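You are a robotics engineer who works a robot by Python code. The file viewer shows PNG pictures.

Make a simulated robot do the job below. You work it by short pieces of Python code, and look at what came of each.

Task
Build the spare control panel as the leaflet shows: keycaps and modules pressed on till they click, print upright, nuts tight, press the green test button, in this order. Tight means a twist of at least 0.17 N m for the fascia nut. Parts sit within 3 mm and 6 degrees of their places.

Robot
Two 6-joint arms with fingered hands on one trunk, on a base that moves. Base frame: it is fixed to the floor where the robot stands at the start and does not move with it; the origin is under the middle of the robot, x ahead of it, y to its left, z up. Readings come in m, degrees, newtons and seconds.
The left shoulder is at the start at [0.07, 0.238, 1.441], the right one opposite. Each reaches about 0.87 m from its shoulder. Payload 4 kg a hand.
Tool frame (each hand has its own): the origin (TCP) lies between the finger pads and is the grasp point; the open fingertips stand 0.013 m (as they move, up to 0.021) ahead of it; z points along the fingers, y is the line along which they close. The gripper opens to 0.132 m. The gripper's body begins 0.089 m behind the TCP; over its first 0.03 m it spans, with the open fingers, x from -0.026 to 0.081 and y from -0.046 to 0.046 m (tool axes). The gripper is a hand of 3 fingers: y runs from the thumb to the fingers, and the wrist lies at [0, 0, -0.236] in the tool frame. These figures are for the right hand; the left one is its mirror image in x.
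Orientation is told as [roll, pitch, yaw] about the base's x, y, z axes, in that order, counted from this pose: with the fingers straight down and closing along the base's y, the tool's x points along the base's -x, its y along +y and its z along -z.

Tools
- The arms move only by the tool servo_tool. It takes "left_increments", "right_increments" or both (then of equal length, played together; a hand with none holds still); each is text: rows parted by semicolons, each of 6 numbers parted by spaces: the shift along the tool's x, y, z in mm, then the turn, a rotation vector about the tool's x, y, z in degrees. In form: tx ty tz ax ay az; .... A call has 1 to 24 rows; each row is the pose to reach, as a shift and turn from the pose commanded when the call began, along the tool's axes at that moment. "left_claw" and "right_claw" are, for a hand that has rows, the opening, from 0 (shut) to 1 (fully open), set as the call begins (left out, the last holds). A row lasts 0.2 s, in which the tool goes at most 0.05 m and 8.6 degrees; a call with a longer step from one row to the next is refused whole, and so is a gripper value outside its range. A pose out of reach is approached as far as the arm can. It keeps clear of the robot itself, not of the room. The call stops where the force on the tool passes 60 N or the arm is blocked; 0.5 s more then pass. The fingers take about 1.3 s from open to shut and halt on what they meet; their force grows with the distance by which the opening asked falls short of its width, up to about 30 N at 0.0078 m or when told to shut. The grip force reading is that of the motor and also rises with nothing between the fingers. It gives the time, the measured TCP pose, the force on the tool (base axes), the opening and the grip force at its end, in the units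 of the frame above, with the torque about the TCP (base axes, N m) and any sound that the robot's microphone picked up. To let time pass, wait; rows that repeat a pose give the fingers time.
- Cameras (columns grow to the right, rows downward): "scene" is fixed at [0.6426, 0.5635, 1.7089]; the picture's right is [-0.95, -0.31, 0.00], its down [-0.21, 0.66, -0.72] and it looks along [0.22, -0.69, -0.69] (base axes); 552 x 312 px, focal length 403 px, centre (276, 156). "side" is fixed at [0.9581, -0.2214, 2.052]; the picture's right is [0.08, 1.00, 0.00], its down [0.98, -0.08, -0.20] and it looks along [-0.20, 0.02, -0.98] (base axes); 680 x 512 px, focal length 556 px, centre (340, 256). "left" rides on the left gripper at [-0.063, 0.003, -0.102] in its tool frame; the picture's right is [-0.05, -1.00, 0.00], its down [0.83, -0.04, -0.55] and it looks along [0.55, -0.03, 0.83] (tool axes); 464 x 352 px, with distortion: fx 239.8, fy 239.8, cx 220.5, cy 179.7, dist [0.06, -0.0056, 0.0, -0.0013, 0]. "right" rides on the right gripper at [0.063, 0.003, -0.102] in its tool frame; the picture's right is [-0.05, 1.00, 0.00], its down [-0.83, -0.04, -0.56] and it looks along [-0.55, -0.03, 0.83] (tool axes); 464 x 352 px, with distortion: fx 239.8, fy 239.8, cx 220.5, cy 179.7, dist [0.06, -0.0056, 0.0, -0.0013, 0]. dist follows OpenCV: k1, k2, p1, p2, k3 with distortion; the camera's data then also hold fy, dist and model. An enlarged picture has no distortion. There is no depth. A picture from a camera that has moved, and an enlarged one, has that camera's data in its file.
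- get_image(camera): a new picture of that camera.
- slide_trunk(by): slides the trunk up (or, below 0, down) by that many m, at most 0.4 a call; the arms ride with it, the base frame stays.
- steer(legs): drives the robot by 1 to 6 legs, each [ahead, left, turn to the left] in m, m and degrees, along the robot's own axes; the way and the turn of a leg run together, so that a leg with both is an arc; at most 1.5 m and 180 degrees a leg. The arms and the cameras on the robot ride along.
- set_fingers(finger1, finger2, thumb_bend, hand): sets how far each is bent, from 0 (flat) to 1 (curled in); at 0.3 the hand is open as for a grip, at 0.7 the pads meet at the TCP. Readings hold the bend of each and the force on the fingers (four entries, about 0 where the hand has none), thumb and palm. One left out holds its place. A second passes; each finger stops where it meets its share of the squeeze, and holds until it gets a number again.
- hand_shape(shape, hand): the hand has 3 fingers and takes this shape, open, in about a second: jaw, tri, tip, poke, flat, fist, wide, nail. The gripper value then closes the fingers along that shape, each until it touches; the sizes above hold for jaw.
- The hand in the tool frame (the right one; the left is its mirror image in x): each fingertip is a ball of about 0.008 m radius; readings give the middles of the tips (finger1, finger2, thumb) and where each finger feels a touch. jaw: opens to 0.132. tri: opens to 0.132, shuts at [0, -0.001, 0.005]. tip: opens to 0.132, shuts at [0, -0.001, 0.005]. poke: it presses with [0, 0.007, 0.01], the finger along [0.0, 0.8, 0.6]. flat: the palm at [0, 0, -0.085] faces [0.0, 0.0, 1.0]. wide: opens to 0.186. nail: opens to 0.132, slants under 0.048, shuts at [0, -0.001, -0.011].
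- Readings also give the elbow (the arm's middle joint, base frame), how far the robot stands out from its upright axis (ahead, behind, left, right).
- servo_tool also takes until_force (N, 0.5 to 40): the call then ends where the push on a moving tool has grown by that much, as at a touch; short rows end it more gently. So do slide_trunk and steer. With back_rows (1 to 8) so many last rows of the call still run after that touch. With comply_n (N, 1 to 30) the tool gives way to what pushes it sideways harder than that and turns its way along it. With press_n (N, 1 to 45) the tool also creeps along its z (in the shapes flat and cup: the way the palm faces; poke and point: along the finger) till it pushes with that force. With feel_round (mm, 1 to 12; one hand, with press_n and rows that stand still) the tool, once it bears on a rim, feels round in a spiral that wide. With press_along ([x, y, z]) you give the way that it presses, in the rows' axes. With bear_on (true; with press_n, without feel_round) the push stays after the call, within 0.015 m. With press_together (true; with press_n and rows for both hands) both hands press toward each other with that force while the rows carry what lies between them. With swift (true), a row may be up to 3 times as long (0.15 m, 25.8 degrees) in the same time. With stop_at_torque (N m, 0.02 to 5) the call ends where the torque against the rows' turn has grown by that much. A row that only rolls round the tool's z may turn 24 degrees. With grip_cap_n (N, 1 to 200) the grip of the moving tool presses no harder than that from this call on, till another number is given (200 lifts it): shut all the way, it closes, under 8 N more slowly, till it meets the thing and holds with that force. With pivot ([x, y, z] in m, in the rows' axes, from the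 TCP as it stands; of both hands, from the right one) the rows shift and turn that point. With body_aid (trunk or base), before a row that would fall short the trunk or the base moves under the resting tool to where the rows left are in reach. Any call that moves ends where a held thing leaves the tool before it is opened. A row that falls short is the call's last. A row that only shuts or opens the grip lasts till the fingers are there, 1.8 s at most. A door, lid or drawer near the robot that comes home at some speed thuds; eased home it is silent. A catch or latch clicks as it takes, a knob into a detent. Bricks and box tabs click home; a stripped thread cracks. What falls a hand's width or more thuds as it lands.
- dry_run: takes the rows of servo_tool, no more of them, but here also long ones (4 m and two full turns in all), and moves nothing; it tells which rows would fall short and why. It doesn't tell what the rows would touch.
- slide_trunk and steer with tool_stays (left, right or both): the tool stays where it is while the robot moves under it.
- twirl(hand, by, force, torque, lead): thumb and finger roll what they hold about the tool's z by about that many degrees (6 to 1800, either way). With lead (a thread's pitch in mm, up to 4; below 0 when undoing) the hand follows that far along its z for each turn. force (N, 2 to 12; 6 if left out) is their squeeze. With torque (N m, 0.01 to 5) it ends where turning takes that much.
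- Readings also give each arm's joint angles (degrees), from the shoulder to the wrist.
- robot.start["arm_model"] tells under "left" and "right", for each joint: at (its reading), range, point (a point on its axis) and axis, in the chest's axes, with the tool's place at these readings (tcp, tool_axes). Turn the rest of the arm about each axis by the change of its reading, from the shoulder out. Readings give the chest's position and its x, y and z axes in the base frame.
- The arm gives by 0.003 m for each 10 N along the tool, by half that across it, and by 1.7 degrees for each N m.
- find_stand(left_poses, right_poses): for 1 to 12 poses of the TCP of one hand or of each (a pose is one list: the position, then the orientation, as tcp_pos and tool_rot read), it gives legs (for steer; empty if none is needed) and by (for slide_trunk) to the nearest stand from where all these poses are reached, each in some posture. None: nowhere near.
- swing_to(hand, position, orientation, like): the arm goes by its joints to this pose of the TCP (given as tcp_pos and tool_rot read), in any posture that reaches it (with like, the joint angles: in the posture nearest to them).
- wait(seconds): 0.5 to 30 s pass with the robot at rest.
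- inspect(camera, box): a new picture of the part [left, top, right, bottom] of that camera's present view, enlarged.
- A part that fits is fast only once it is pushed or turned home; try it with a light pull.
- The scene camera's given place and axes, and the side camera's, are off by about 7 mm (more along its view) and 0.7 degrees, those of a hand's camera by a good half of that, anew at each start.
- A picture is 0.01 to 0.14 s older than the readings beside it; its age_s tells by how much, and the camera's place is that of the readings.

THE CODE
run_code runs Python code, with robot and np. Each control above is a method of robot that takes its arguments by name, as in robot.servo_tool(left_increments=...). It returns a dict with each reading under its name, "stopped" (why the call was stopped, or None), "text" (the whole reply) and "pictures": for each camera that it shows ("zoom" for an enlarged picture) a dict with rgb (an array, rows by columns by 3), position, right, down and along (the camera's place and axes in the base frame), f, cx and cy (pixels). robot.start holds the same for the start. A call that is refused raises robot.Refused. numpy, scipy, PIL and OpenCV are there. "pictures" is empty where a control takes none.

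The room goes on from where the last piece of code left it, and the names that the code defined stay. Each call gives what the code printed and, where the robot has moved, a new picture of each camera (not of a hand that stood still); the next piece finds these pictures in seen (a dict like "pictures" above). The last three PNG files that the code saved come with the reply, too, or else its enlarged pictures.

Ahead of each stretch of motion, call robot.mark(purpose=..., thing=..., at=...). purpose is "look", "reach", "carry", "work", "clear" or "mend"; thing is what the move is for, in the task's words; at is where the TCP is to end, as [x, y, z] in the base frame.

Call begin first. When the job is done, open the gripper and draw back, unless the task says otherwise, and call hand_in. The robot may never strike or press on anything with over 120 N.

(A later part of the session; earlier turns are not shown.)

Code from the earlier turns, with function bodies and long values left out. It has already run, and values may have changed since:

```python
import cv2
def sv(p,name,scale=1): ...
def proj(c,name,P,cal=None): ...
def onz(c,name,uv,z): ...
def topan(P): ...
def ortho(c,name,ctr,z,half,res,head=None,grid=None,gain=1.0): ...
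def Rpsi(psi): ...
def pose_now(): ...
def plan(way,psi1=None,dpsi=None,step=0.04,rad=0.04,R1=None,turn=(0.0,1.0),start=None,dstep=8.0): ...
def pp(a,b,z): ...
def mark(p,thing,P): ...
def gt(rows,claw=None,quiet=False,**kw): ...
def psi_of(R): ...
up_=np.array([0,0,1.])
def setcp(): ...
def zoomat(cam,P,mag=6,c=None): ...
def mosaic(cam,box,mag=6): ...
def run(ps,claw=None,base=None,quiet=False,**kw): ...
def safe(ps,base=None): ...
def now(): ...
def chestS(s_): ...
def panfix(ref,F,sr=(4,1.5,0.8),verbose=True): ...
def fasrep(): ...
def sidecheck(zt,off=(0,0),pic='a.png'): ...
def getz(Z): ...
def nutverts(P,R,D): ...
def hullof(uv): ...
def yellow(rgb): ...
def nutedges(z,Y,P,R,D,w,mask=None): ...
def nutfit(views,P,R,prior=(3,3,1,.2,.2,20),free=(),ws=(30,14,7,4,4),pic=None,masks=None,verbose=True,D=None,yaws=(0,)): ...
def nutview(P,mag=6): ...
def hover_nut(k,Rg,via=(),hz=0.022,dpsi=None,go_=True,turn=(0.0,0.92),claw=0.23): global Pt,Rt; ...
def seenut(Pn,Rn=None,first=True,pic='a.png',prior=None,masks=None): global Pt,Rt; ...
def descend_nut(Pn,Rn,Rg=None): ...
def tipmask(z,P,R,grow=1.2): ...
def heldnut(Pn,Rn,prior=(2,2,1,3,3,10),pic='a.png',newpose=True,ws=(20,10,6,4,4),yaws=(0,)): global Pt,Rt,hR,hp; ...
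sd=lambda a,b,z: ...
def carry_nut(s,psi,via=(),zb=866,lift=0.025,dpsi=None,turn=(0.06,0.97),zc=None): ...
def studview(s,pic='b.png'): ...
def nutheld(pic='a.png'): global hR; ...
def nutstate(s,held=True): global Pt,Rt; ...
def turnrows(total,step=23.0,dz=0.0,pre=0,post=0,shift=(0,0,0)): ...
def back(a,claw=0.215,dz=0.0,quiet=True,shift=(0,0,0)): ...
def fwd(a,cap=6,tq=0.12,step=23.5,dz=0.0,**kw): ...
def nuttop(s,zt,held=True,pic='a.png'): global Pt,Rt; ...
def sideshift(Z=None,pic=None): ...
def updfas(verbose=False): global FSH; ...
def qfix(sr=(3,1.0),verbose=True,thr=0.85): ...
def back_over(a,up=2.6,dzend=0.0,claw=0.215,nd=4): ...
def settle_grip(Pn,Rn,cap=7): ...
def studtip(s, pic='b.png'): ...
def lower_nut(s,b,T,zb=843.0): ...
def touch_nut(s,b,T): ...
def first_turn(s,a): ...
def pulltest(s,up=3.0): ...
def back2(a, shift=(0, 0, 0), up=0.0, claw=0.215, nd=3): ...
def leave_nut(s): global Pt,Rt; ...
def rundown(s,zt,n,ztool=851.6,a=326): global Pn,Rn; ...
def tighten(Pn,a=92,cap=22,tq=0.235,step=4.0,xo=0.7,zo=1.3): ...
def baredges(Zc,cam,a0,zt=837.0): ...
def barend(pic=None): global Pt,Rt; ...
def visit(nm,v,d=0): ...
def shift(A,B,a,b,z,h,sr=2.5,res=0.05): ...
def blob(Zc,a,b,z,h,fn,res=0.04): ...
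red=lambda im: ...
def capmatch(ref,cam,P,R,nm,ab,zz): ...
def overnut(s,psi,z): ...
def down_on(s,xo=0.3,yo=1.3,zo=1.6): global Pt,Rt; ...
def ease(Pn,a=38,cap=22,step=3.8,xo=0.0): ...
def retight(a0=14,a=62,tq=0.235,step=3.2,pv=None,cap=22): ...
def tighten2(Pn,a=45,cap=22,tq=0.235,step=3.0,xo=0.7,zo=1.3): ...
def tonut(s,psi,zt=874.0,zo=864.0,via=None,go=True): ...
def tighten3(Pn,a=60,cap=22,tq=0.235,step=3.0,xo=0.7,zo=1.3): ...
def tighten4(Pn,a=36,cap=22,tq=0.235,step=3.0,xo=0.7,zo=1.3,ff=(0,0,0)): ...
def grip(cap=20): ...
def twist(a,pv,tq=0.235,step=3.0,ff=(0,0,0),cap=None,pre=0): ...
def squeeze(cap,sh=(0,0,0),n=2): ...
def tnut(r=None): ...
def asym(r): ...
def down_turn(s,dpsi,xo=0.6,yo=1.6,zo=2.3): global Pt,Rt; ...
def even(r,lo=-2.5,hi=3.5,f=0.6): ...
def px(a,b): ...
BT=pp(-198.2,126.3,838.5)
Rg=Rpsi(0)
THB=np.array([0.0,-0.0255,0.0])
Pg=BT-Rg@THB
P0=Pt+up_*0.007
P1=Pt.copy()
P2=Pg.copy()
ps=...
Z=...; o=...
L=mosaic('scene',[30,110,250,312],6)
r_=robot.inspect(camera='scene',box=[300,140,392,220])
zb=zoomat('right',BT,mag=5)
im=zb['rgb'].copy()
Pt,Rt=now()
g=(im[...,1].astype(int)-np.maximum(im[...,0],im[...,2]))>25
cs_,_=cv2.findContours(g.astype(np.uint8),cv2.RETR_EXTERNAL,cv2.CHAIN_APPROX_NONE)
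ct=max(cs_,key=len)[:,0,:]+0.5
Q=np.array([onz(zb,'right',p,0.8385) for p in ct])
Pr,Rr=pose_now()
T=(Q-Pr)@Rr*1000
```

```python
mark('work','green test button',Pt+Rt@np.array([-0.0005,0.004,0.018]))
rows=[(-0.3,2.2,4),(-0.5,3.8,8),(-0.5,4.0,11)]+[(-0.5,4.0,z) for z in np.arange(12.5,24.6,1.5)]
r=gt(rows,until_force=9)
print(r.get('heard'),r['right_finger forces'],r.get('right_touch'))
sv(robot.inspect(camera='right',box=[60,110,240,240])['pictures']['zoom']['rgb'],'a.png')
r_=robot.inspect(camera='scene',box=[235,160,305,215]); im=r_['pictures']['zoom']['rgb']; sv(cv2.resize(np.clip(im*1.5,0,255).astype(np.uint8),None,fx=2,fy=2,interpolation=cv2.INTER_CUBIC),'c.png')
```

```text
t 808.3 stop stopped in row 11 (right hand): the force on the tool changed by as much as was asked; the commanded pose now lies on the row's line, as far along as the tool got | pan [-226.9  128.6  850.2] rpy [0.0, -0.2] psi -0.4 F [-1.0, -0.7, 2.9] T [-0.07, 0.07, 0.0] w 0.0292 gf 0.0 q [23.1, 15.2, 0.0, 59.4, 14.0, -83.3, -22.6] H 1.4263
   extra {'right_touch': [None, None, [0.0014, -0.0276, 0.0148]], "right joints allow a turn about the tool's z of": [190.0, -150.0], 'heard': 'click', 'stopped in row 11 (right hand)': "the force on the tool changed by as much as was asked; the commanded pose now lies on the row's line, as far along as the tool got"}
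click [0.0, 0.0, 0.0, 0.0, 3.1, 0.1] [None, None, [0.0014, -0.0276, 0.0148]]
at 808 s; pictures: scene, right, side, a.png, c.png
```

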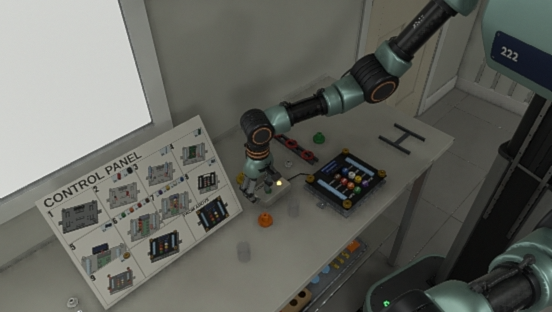

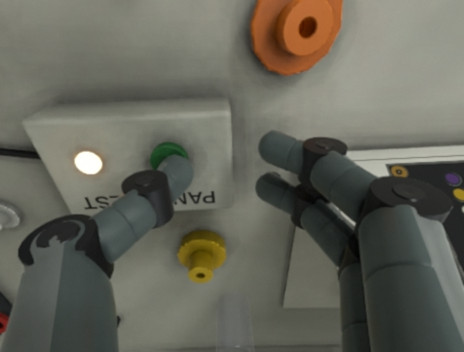

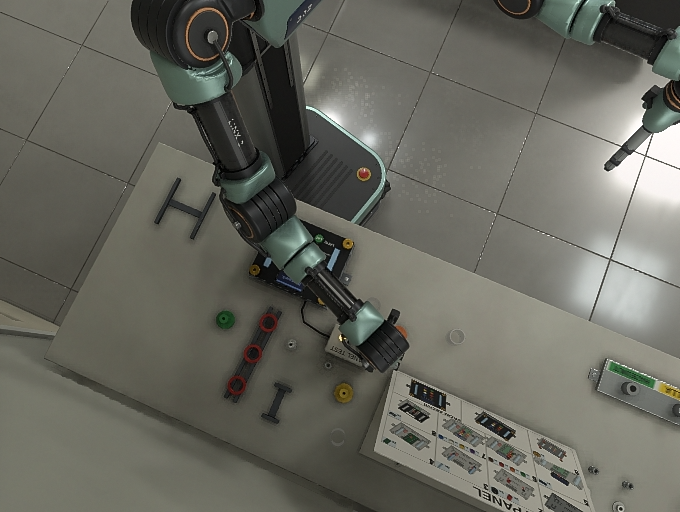

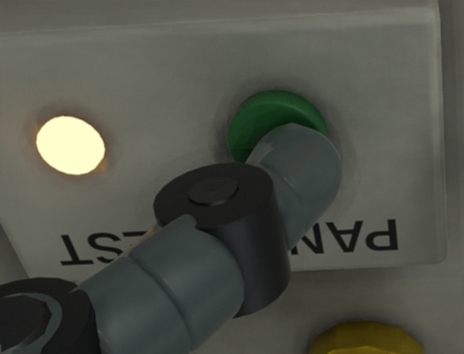

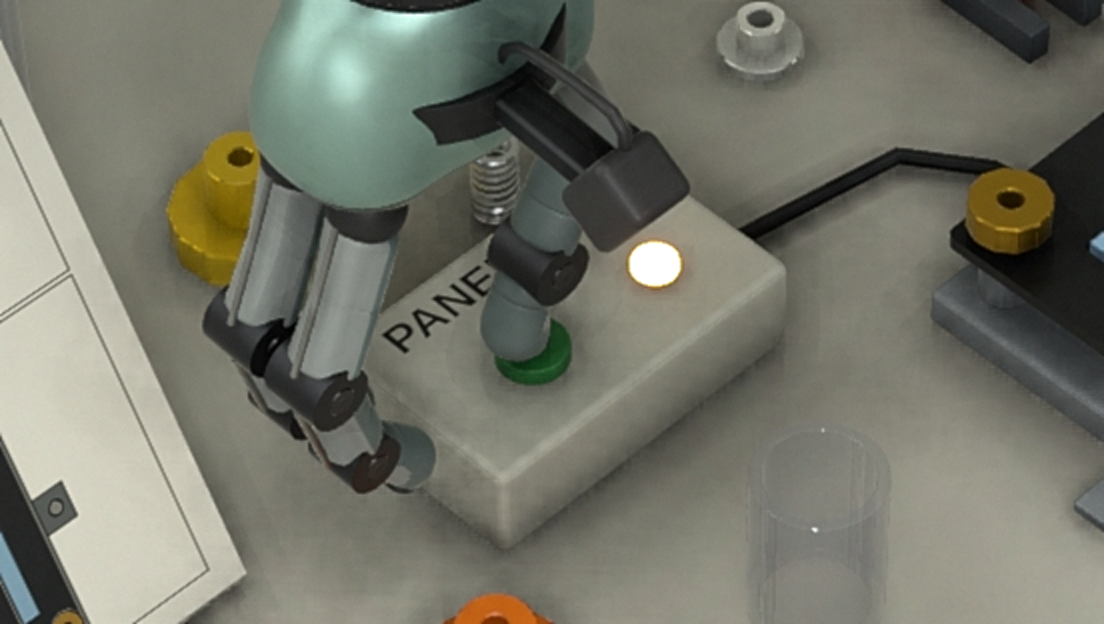

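```python
Pt,Rt=now()
Pend=pp(-200,-110,990)
mark('clear','green test button',Pend)
r=gt([(0,0,-5),(0,0,-17),(0,0,-34)]); print(r.get('heard'))
Pt,Rt=now(); P1=Pt+up_*0.06
ps=plan([P1,Pend],R1=Rpsi(0),dpsi=0,start=(Pt,Rt),rad=0.04,step=0.04)
for P,R in ps: print(np.round(topan(P)*1000,1))
if safe(ps):
    r=run(ps,claw=1.0,grip_cap_n=200); print(r.get('heard'))
Z=mosaic('side',[240,200,365,320],6); print(baredges(Z,'side',66),baredges(Z,'side',-66))
o,_=sideshift(Z,pic='c.png'); print(o['barL'],o['barR'])
r_=robot.inspect(camera='scene',box=[225,120,400,245]); im=r_['pictures']['zoom']['rgb']; sv(cv2.resize(np.clip(im*1.5,0,255).astype(np.uint8),None,fx=2.4,fy=2.4,interpolation=cv2.INTER_CUBIC),'b.png')
sv(np.hstack([robot.start['pictures']['side']['rgb'],robot.get_image(camera='side')['pictures']['side']['rgb']]),'a.png')
```

```text
t 809.3 stop None | pan [-225.3  125.9  884.7] rpy [0.2, -0.3] psi -0.4 F [-0.4, 0.0, 0.1] T [0.0, -0.03, -0.02] w 0.0306 gf 0.0 q [21.7, 16.4, 0.0, 67.3, 15.1, -89.4, -21.1] H 1.4264
   extra {"right joints allow a turn about the tool's z of": [190.0, -150.0]}
None
[-227.6  125.4  902.2]
[-226.4  115.4  936.1]
[-222.7   84.1  952.2]
[-218.6   48.8  959. ]
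[-214.5   13.5  965.9]
[-210.3  -21.8  972.8]
[-206.2  -57.1  979.7]
[-202.1  -92.4  986.6]
[-200. -110.  990.]
rows 9 ik err 0.0000 qmin [   8.  -19.    0.   69.  -21. -113.  -21.] qmax [ 23.  17.   0. 106.  16. -92. -15.] qend [   8.  -19.    0.  106.  -21. -113.  -21.]
right hand would fall short: row 8, 9 (row 8: the arm would meet the robot's body; short by 0.024 m and 0.0 degrees; no clear posture reaches the last pose from here; it does with the base -0.071 m ahead and 0.071 to the left; it does with the tool turned by [14.0, 4.0, 0.0] degrees about the base axes; with body_aid the robot looks for a place from which the rows are in reach)
right fingertips at the last pose, as now bent (base frame): [[0.7, -0.03, 0.986], [0.721, -0.042, 0.985], [0.688, -0.078, 0.987]]
Traceback (most recent call last):
  File "code365", line 10, in <module>
    Z=mosaic('side',[240,200,365,320],6); print(baredges(Z,'side',66),baredges(Z,'side',-66))
                                                ~~~~~~~~^^^^^^^^^^^^^
  File "code289", line 8, in baredges
    i0=np.where(p[:200]<t0)[0][-1]+1; i1=960+np.where(p[960:]<t1)[0][0]
                                             ~~~~~~~~~~~~~~~~~~~~~~~^^^
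IndexError: index 0 is out of bounds for axis 0 with size 0
at 809 s; pictures: scene, right, side, 13575_zoom.png, 13576_zoom.png, 13577_zoom.png
```

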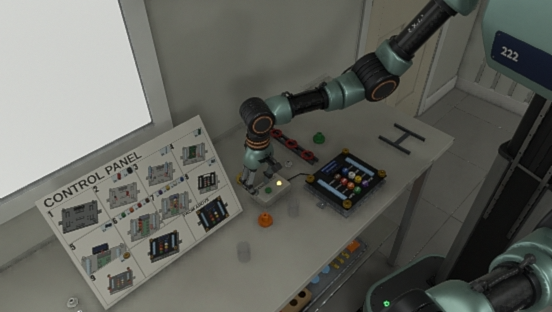

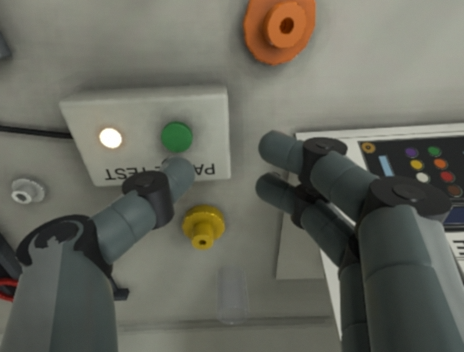

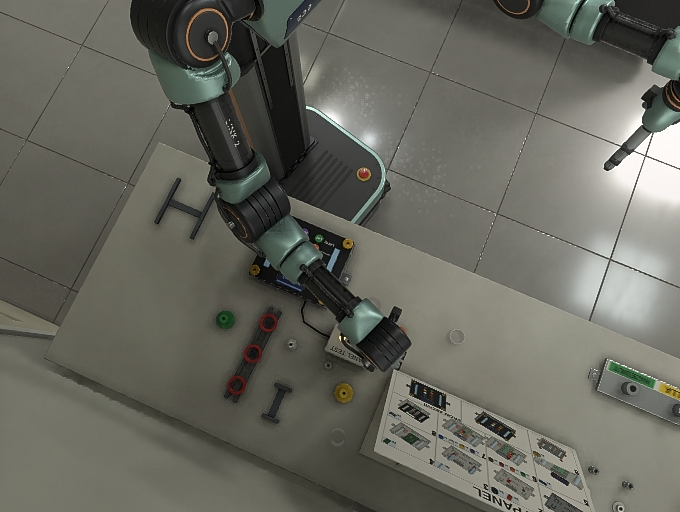

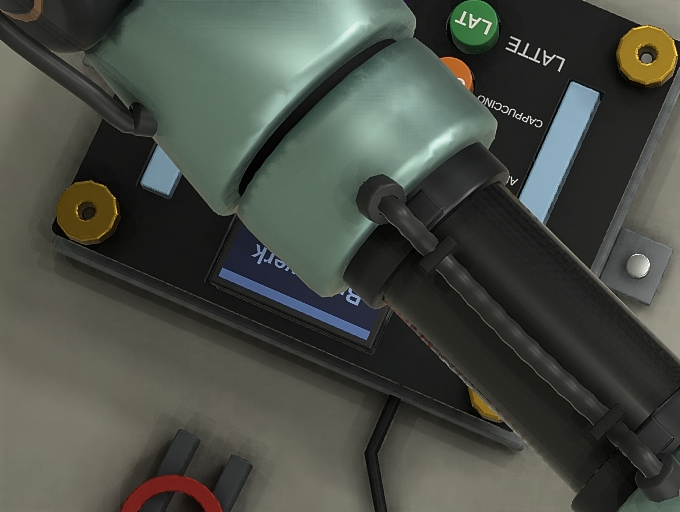

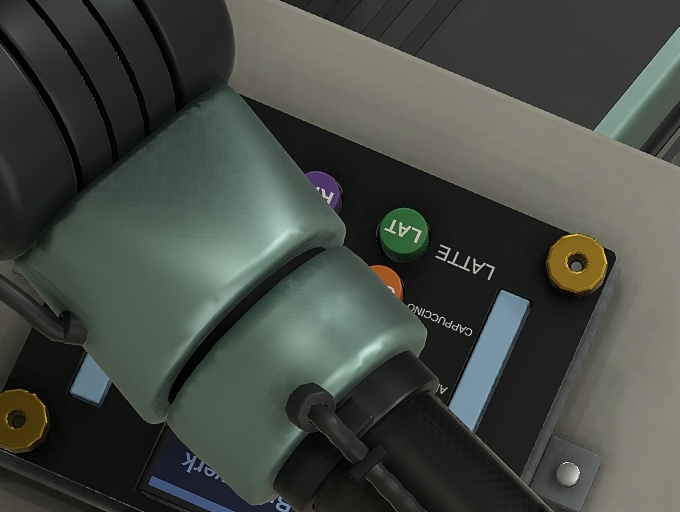

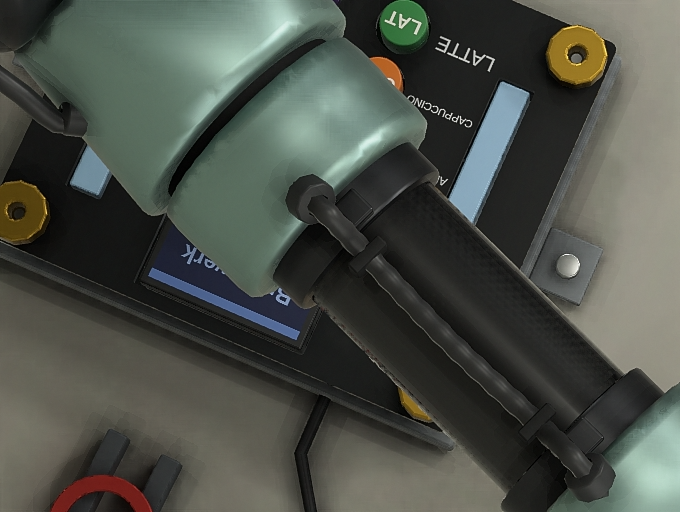

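```python
Pt,Rt=now(); P1=Pt+up_*0.06; Pend=pp(-200,-35,985)
ps=plan([P1,Pend],R1=Rpsi(0),dpsi=0,start=(Pt,Rt),rad=0.04,step=0.04)
if safe(ps):
    mark('clear','green test button',Pend)
    r=run(ps,claw=1.0,grip_cap_n=200); print(r.get('heard'))
Z=mosaic('side',[240,200,365,320],6)
o,_=sideshift(Z,pic='c.png'); print(o['barL'],o['barR'])
r_=robot.inspect(camera='scene',box=[225,120,400,245]); im=r_['pictures']['zoom']['rgb']; sv(cv2.resize(np.clip(im*1.5,0,255).astype(np.uint8),None,fx=2.4,fy=2.4,interpolation=cv2.INTER_CUBIC),'b.png')
sv(np.hstack([robot.start['pictures']['side']['rgb'],robot.get_image(camera='side')['pictures']['side']['rgb']]),'a.png')
```

```text
rows 7 ik err 0.0000 qmin [  11.   -3.    0.   69.   -3. -114.  -21.] qmax [ 23.  17.   0. 103.  16. -92. -14.] qend [  11.   -3.    0.  103.   -3. -114.  -16.]
t 811.3 stop None | pan [-200.2  -32.3  986.3] rpy [-0.1, 0.1] psi -0.4 F [-0.3, -0.7, 0.3] T [-0.03, -0.02, 0.0] w 0.1314 gf 0.0 q [10.9, -2.7, 0.0, 104.2, -2.8, -114.9, -15.6] H 1.4264
   extra {"right joints allow a turn about the tool's z of": [180.0, -150.0]}
None
fascia 24 [0.62 0.51] spread [0.16 0.22]
caps 8 [ 0. -0.] spread [0.01 0.01]
disp 4 [-0.    0.02] spread [0.01 0.01]
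barR 2 [-0.03  0.01] spread [0.31 0.02]
barL 2 [0.02 0.04] spread [0.04 0.04]
[[-66.      47.       0.0022   0.0267]
 [-66.     -47.       0.0435   0.0624]] [[ 66.      47.      -0.189    0.0056]
 [ 66.     -47.       0.1197   0.0206]]
at 811 s; pictures: scene, right, side, c.png, b.png, a.png
```

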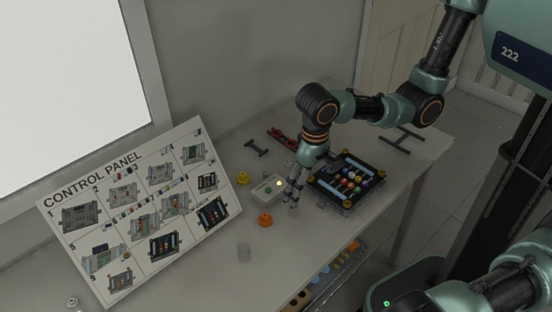

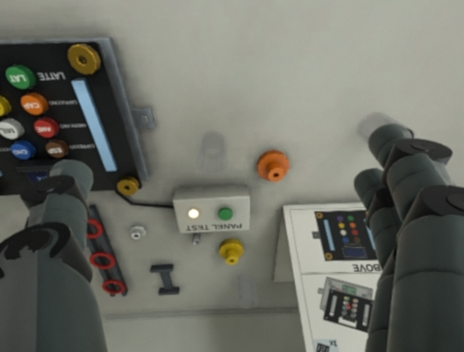

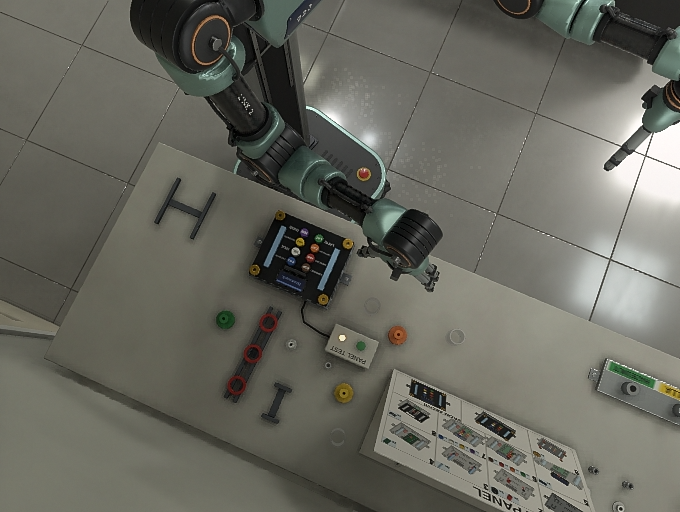

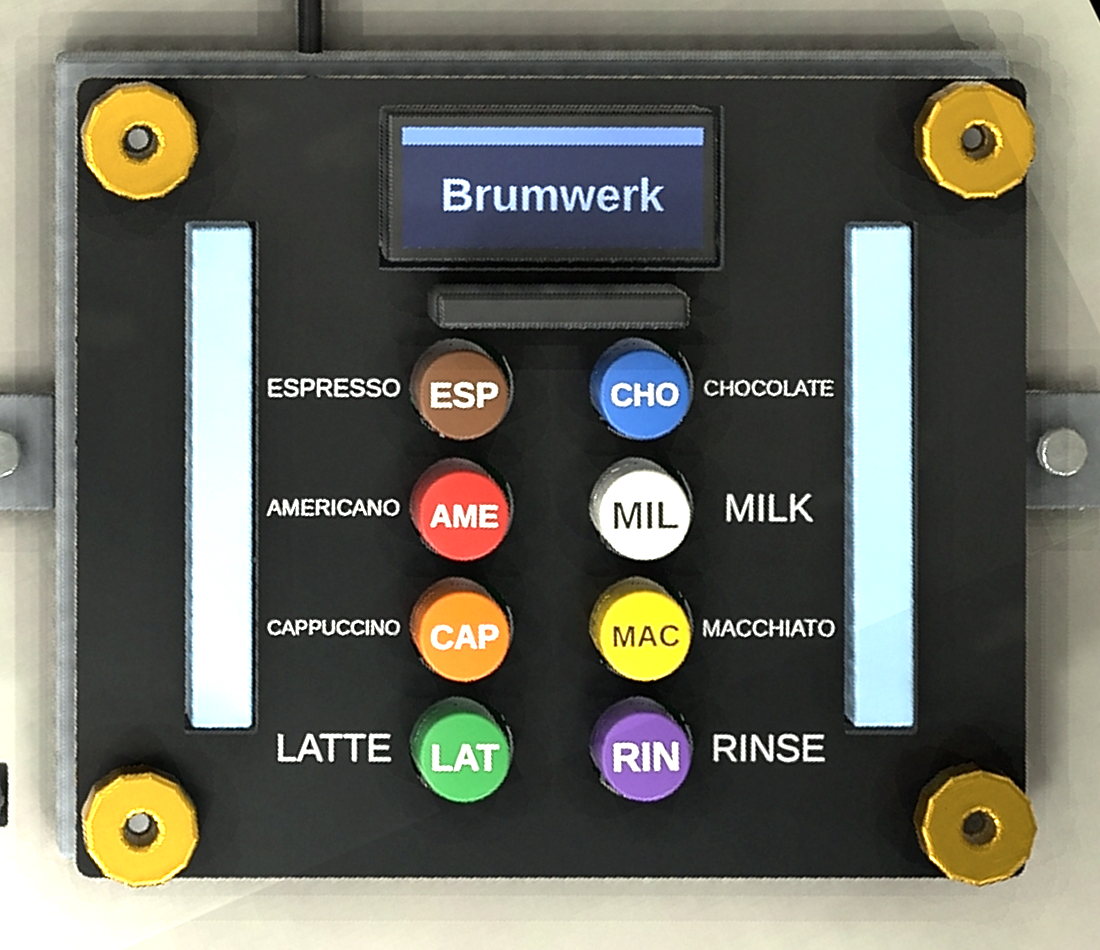

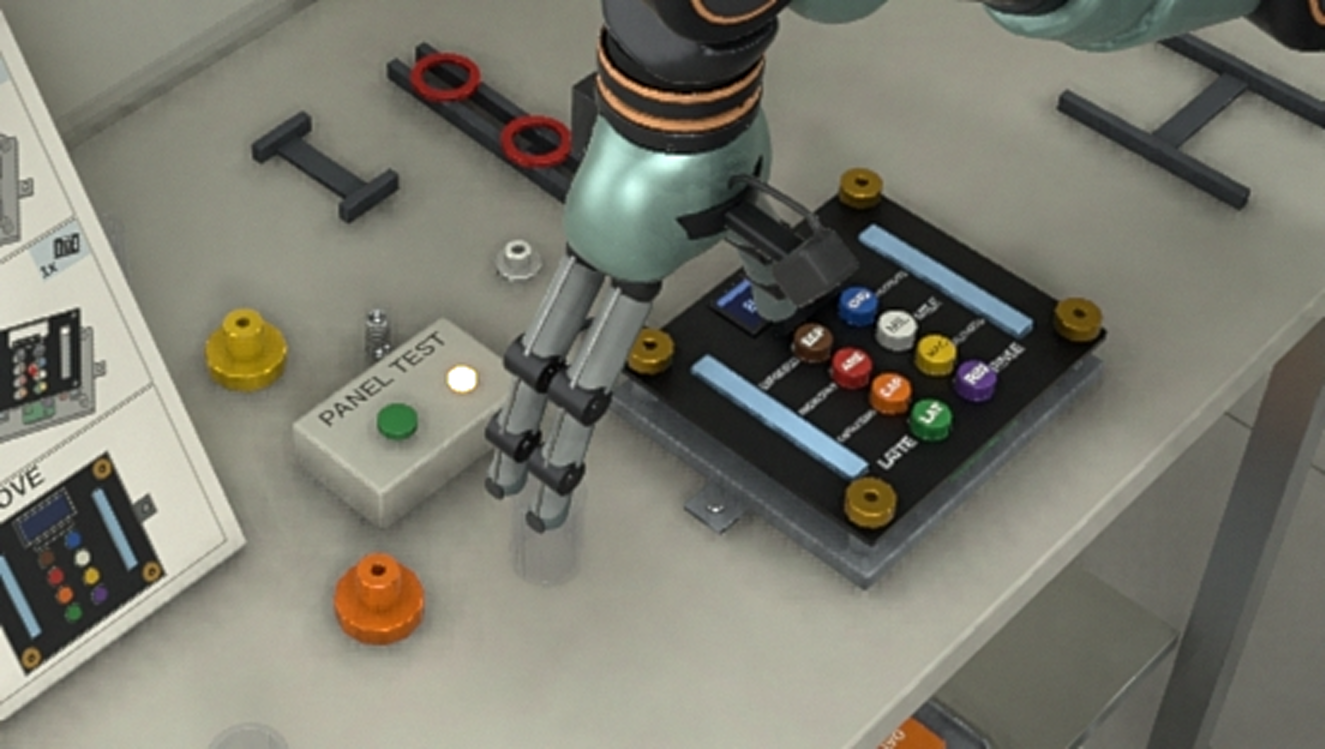

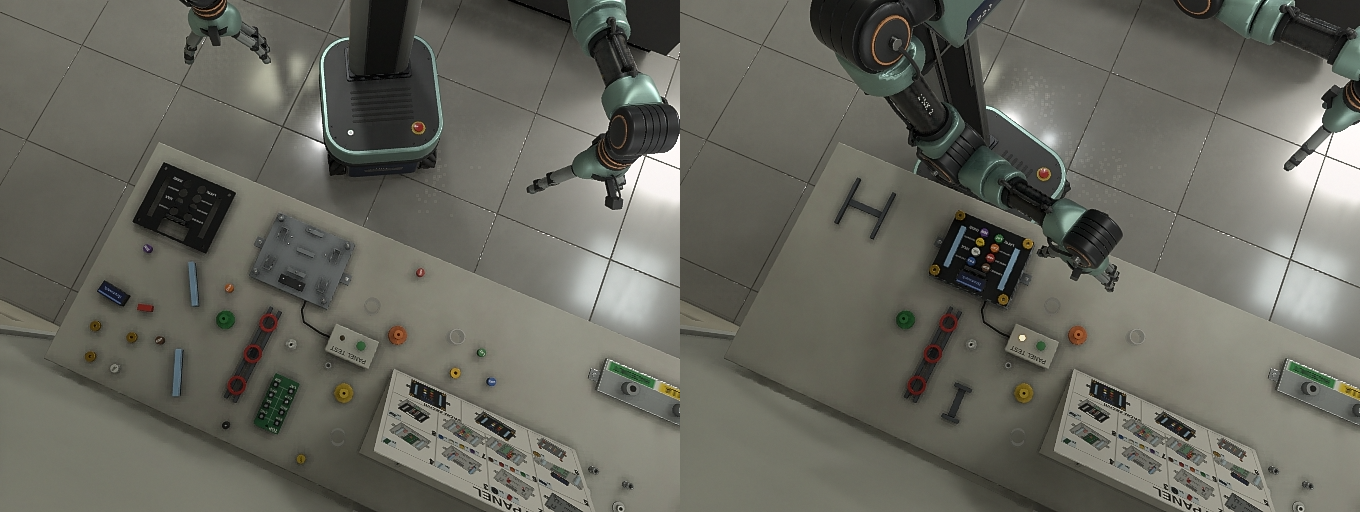

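Request:
hand_in()

```text
Handed in.
```

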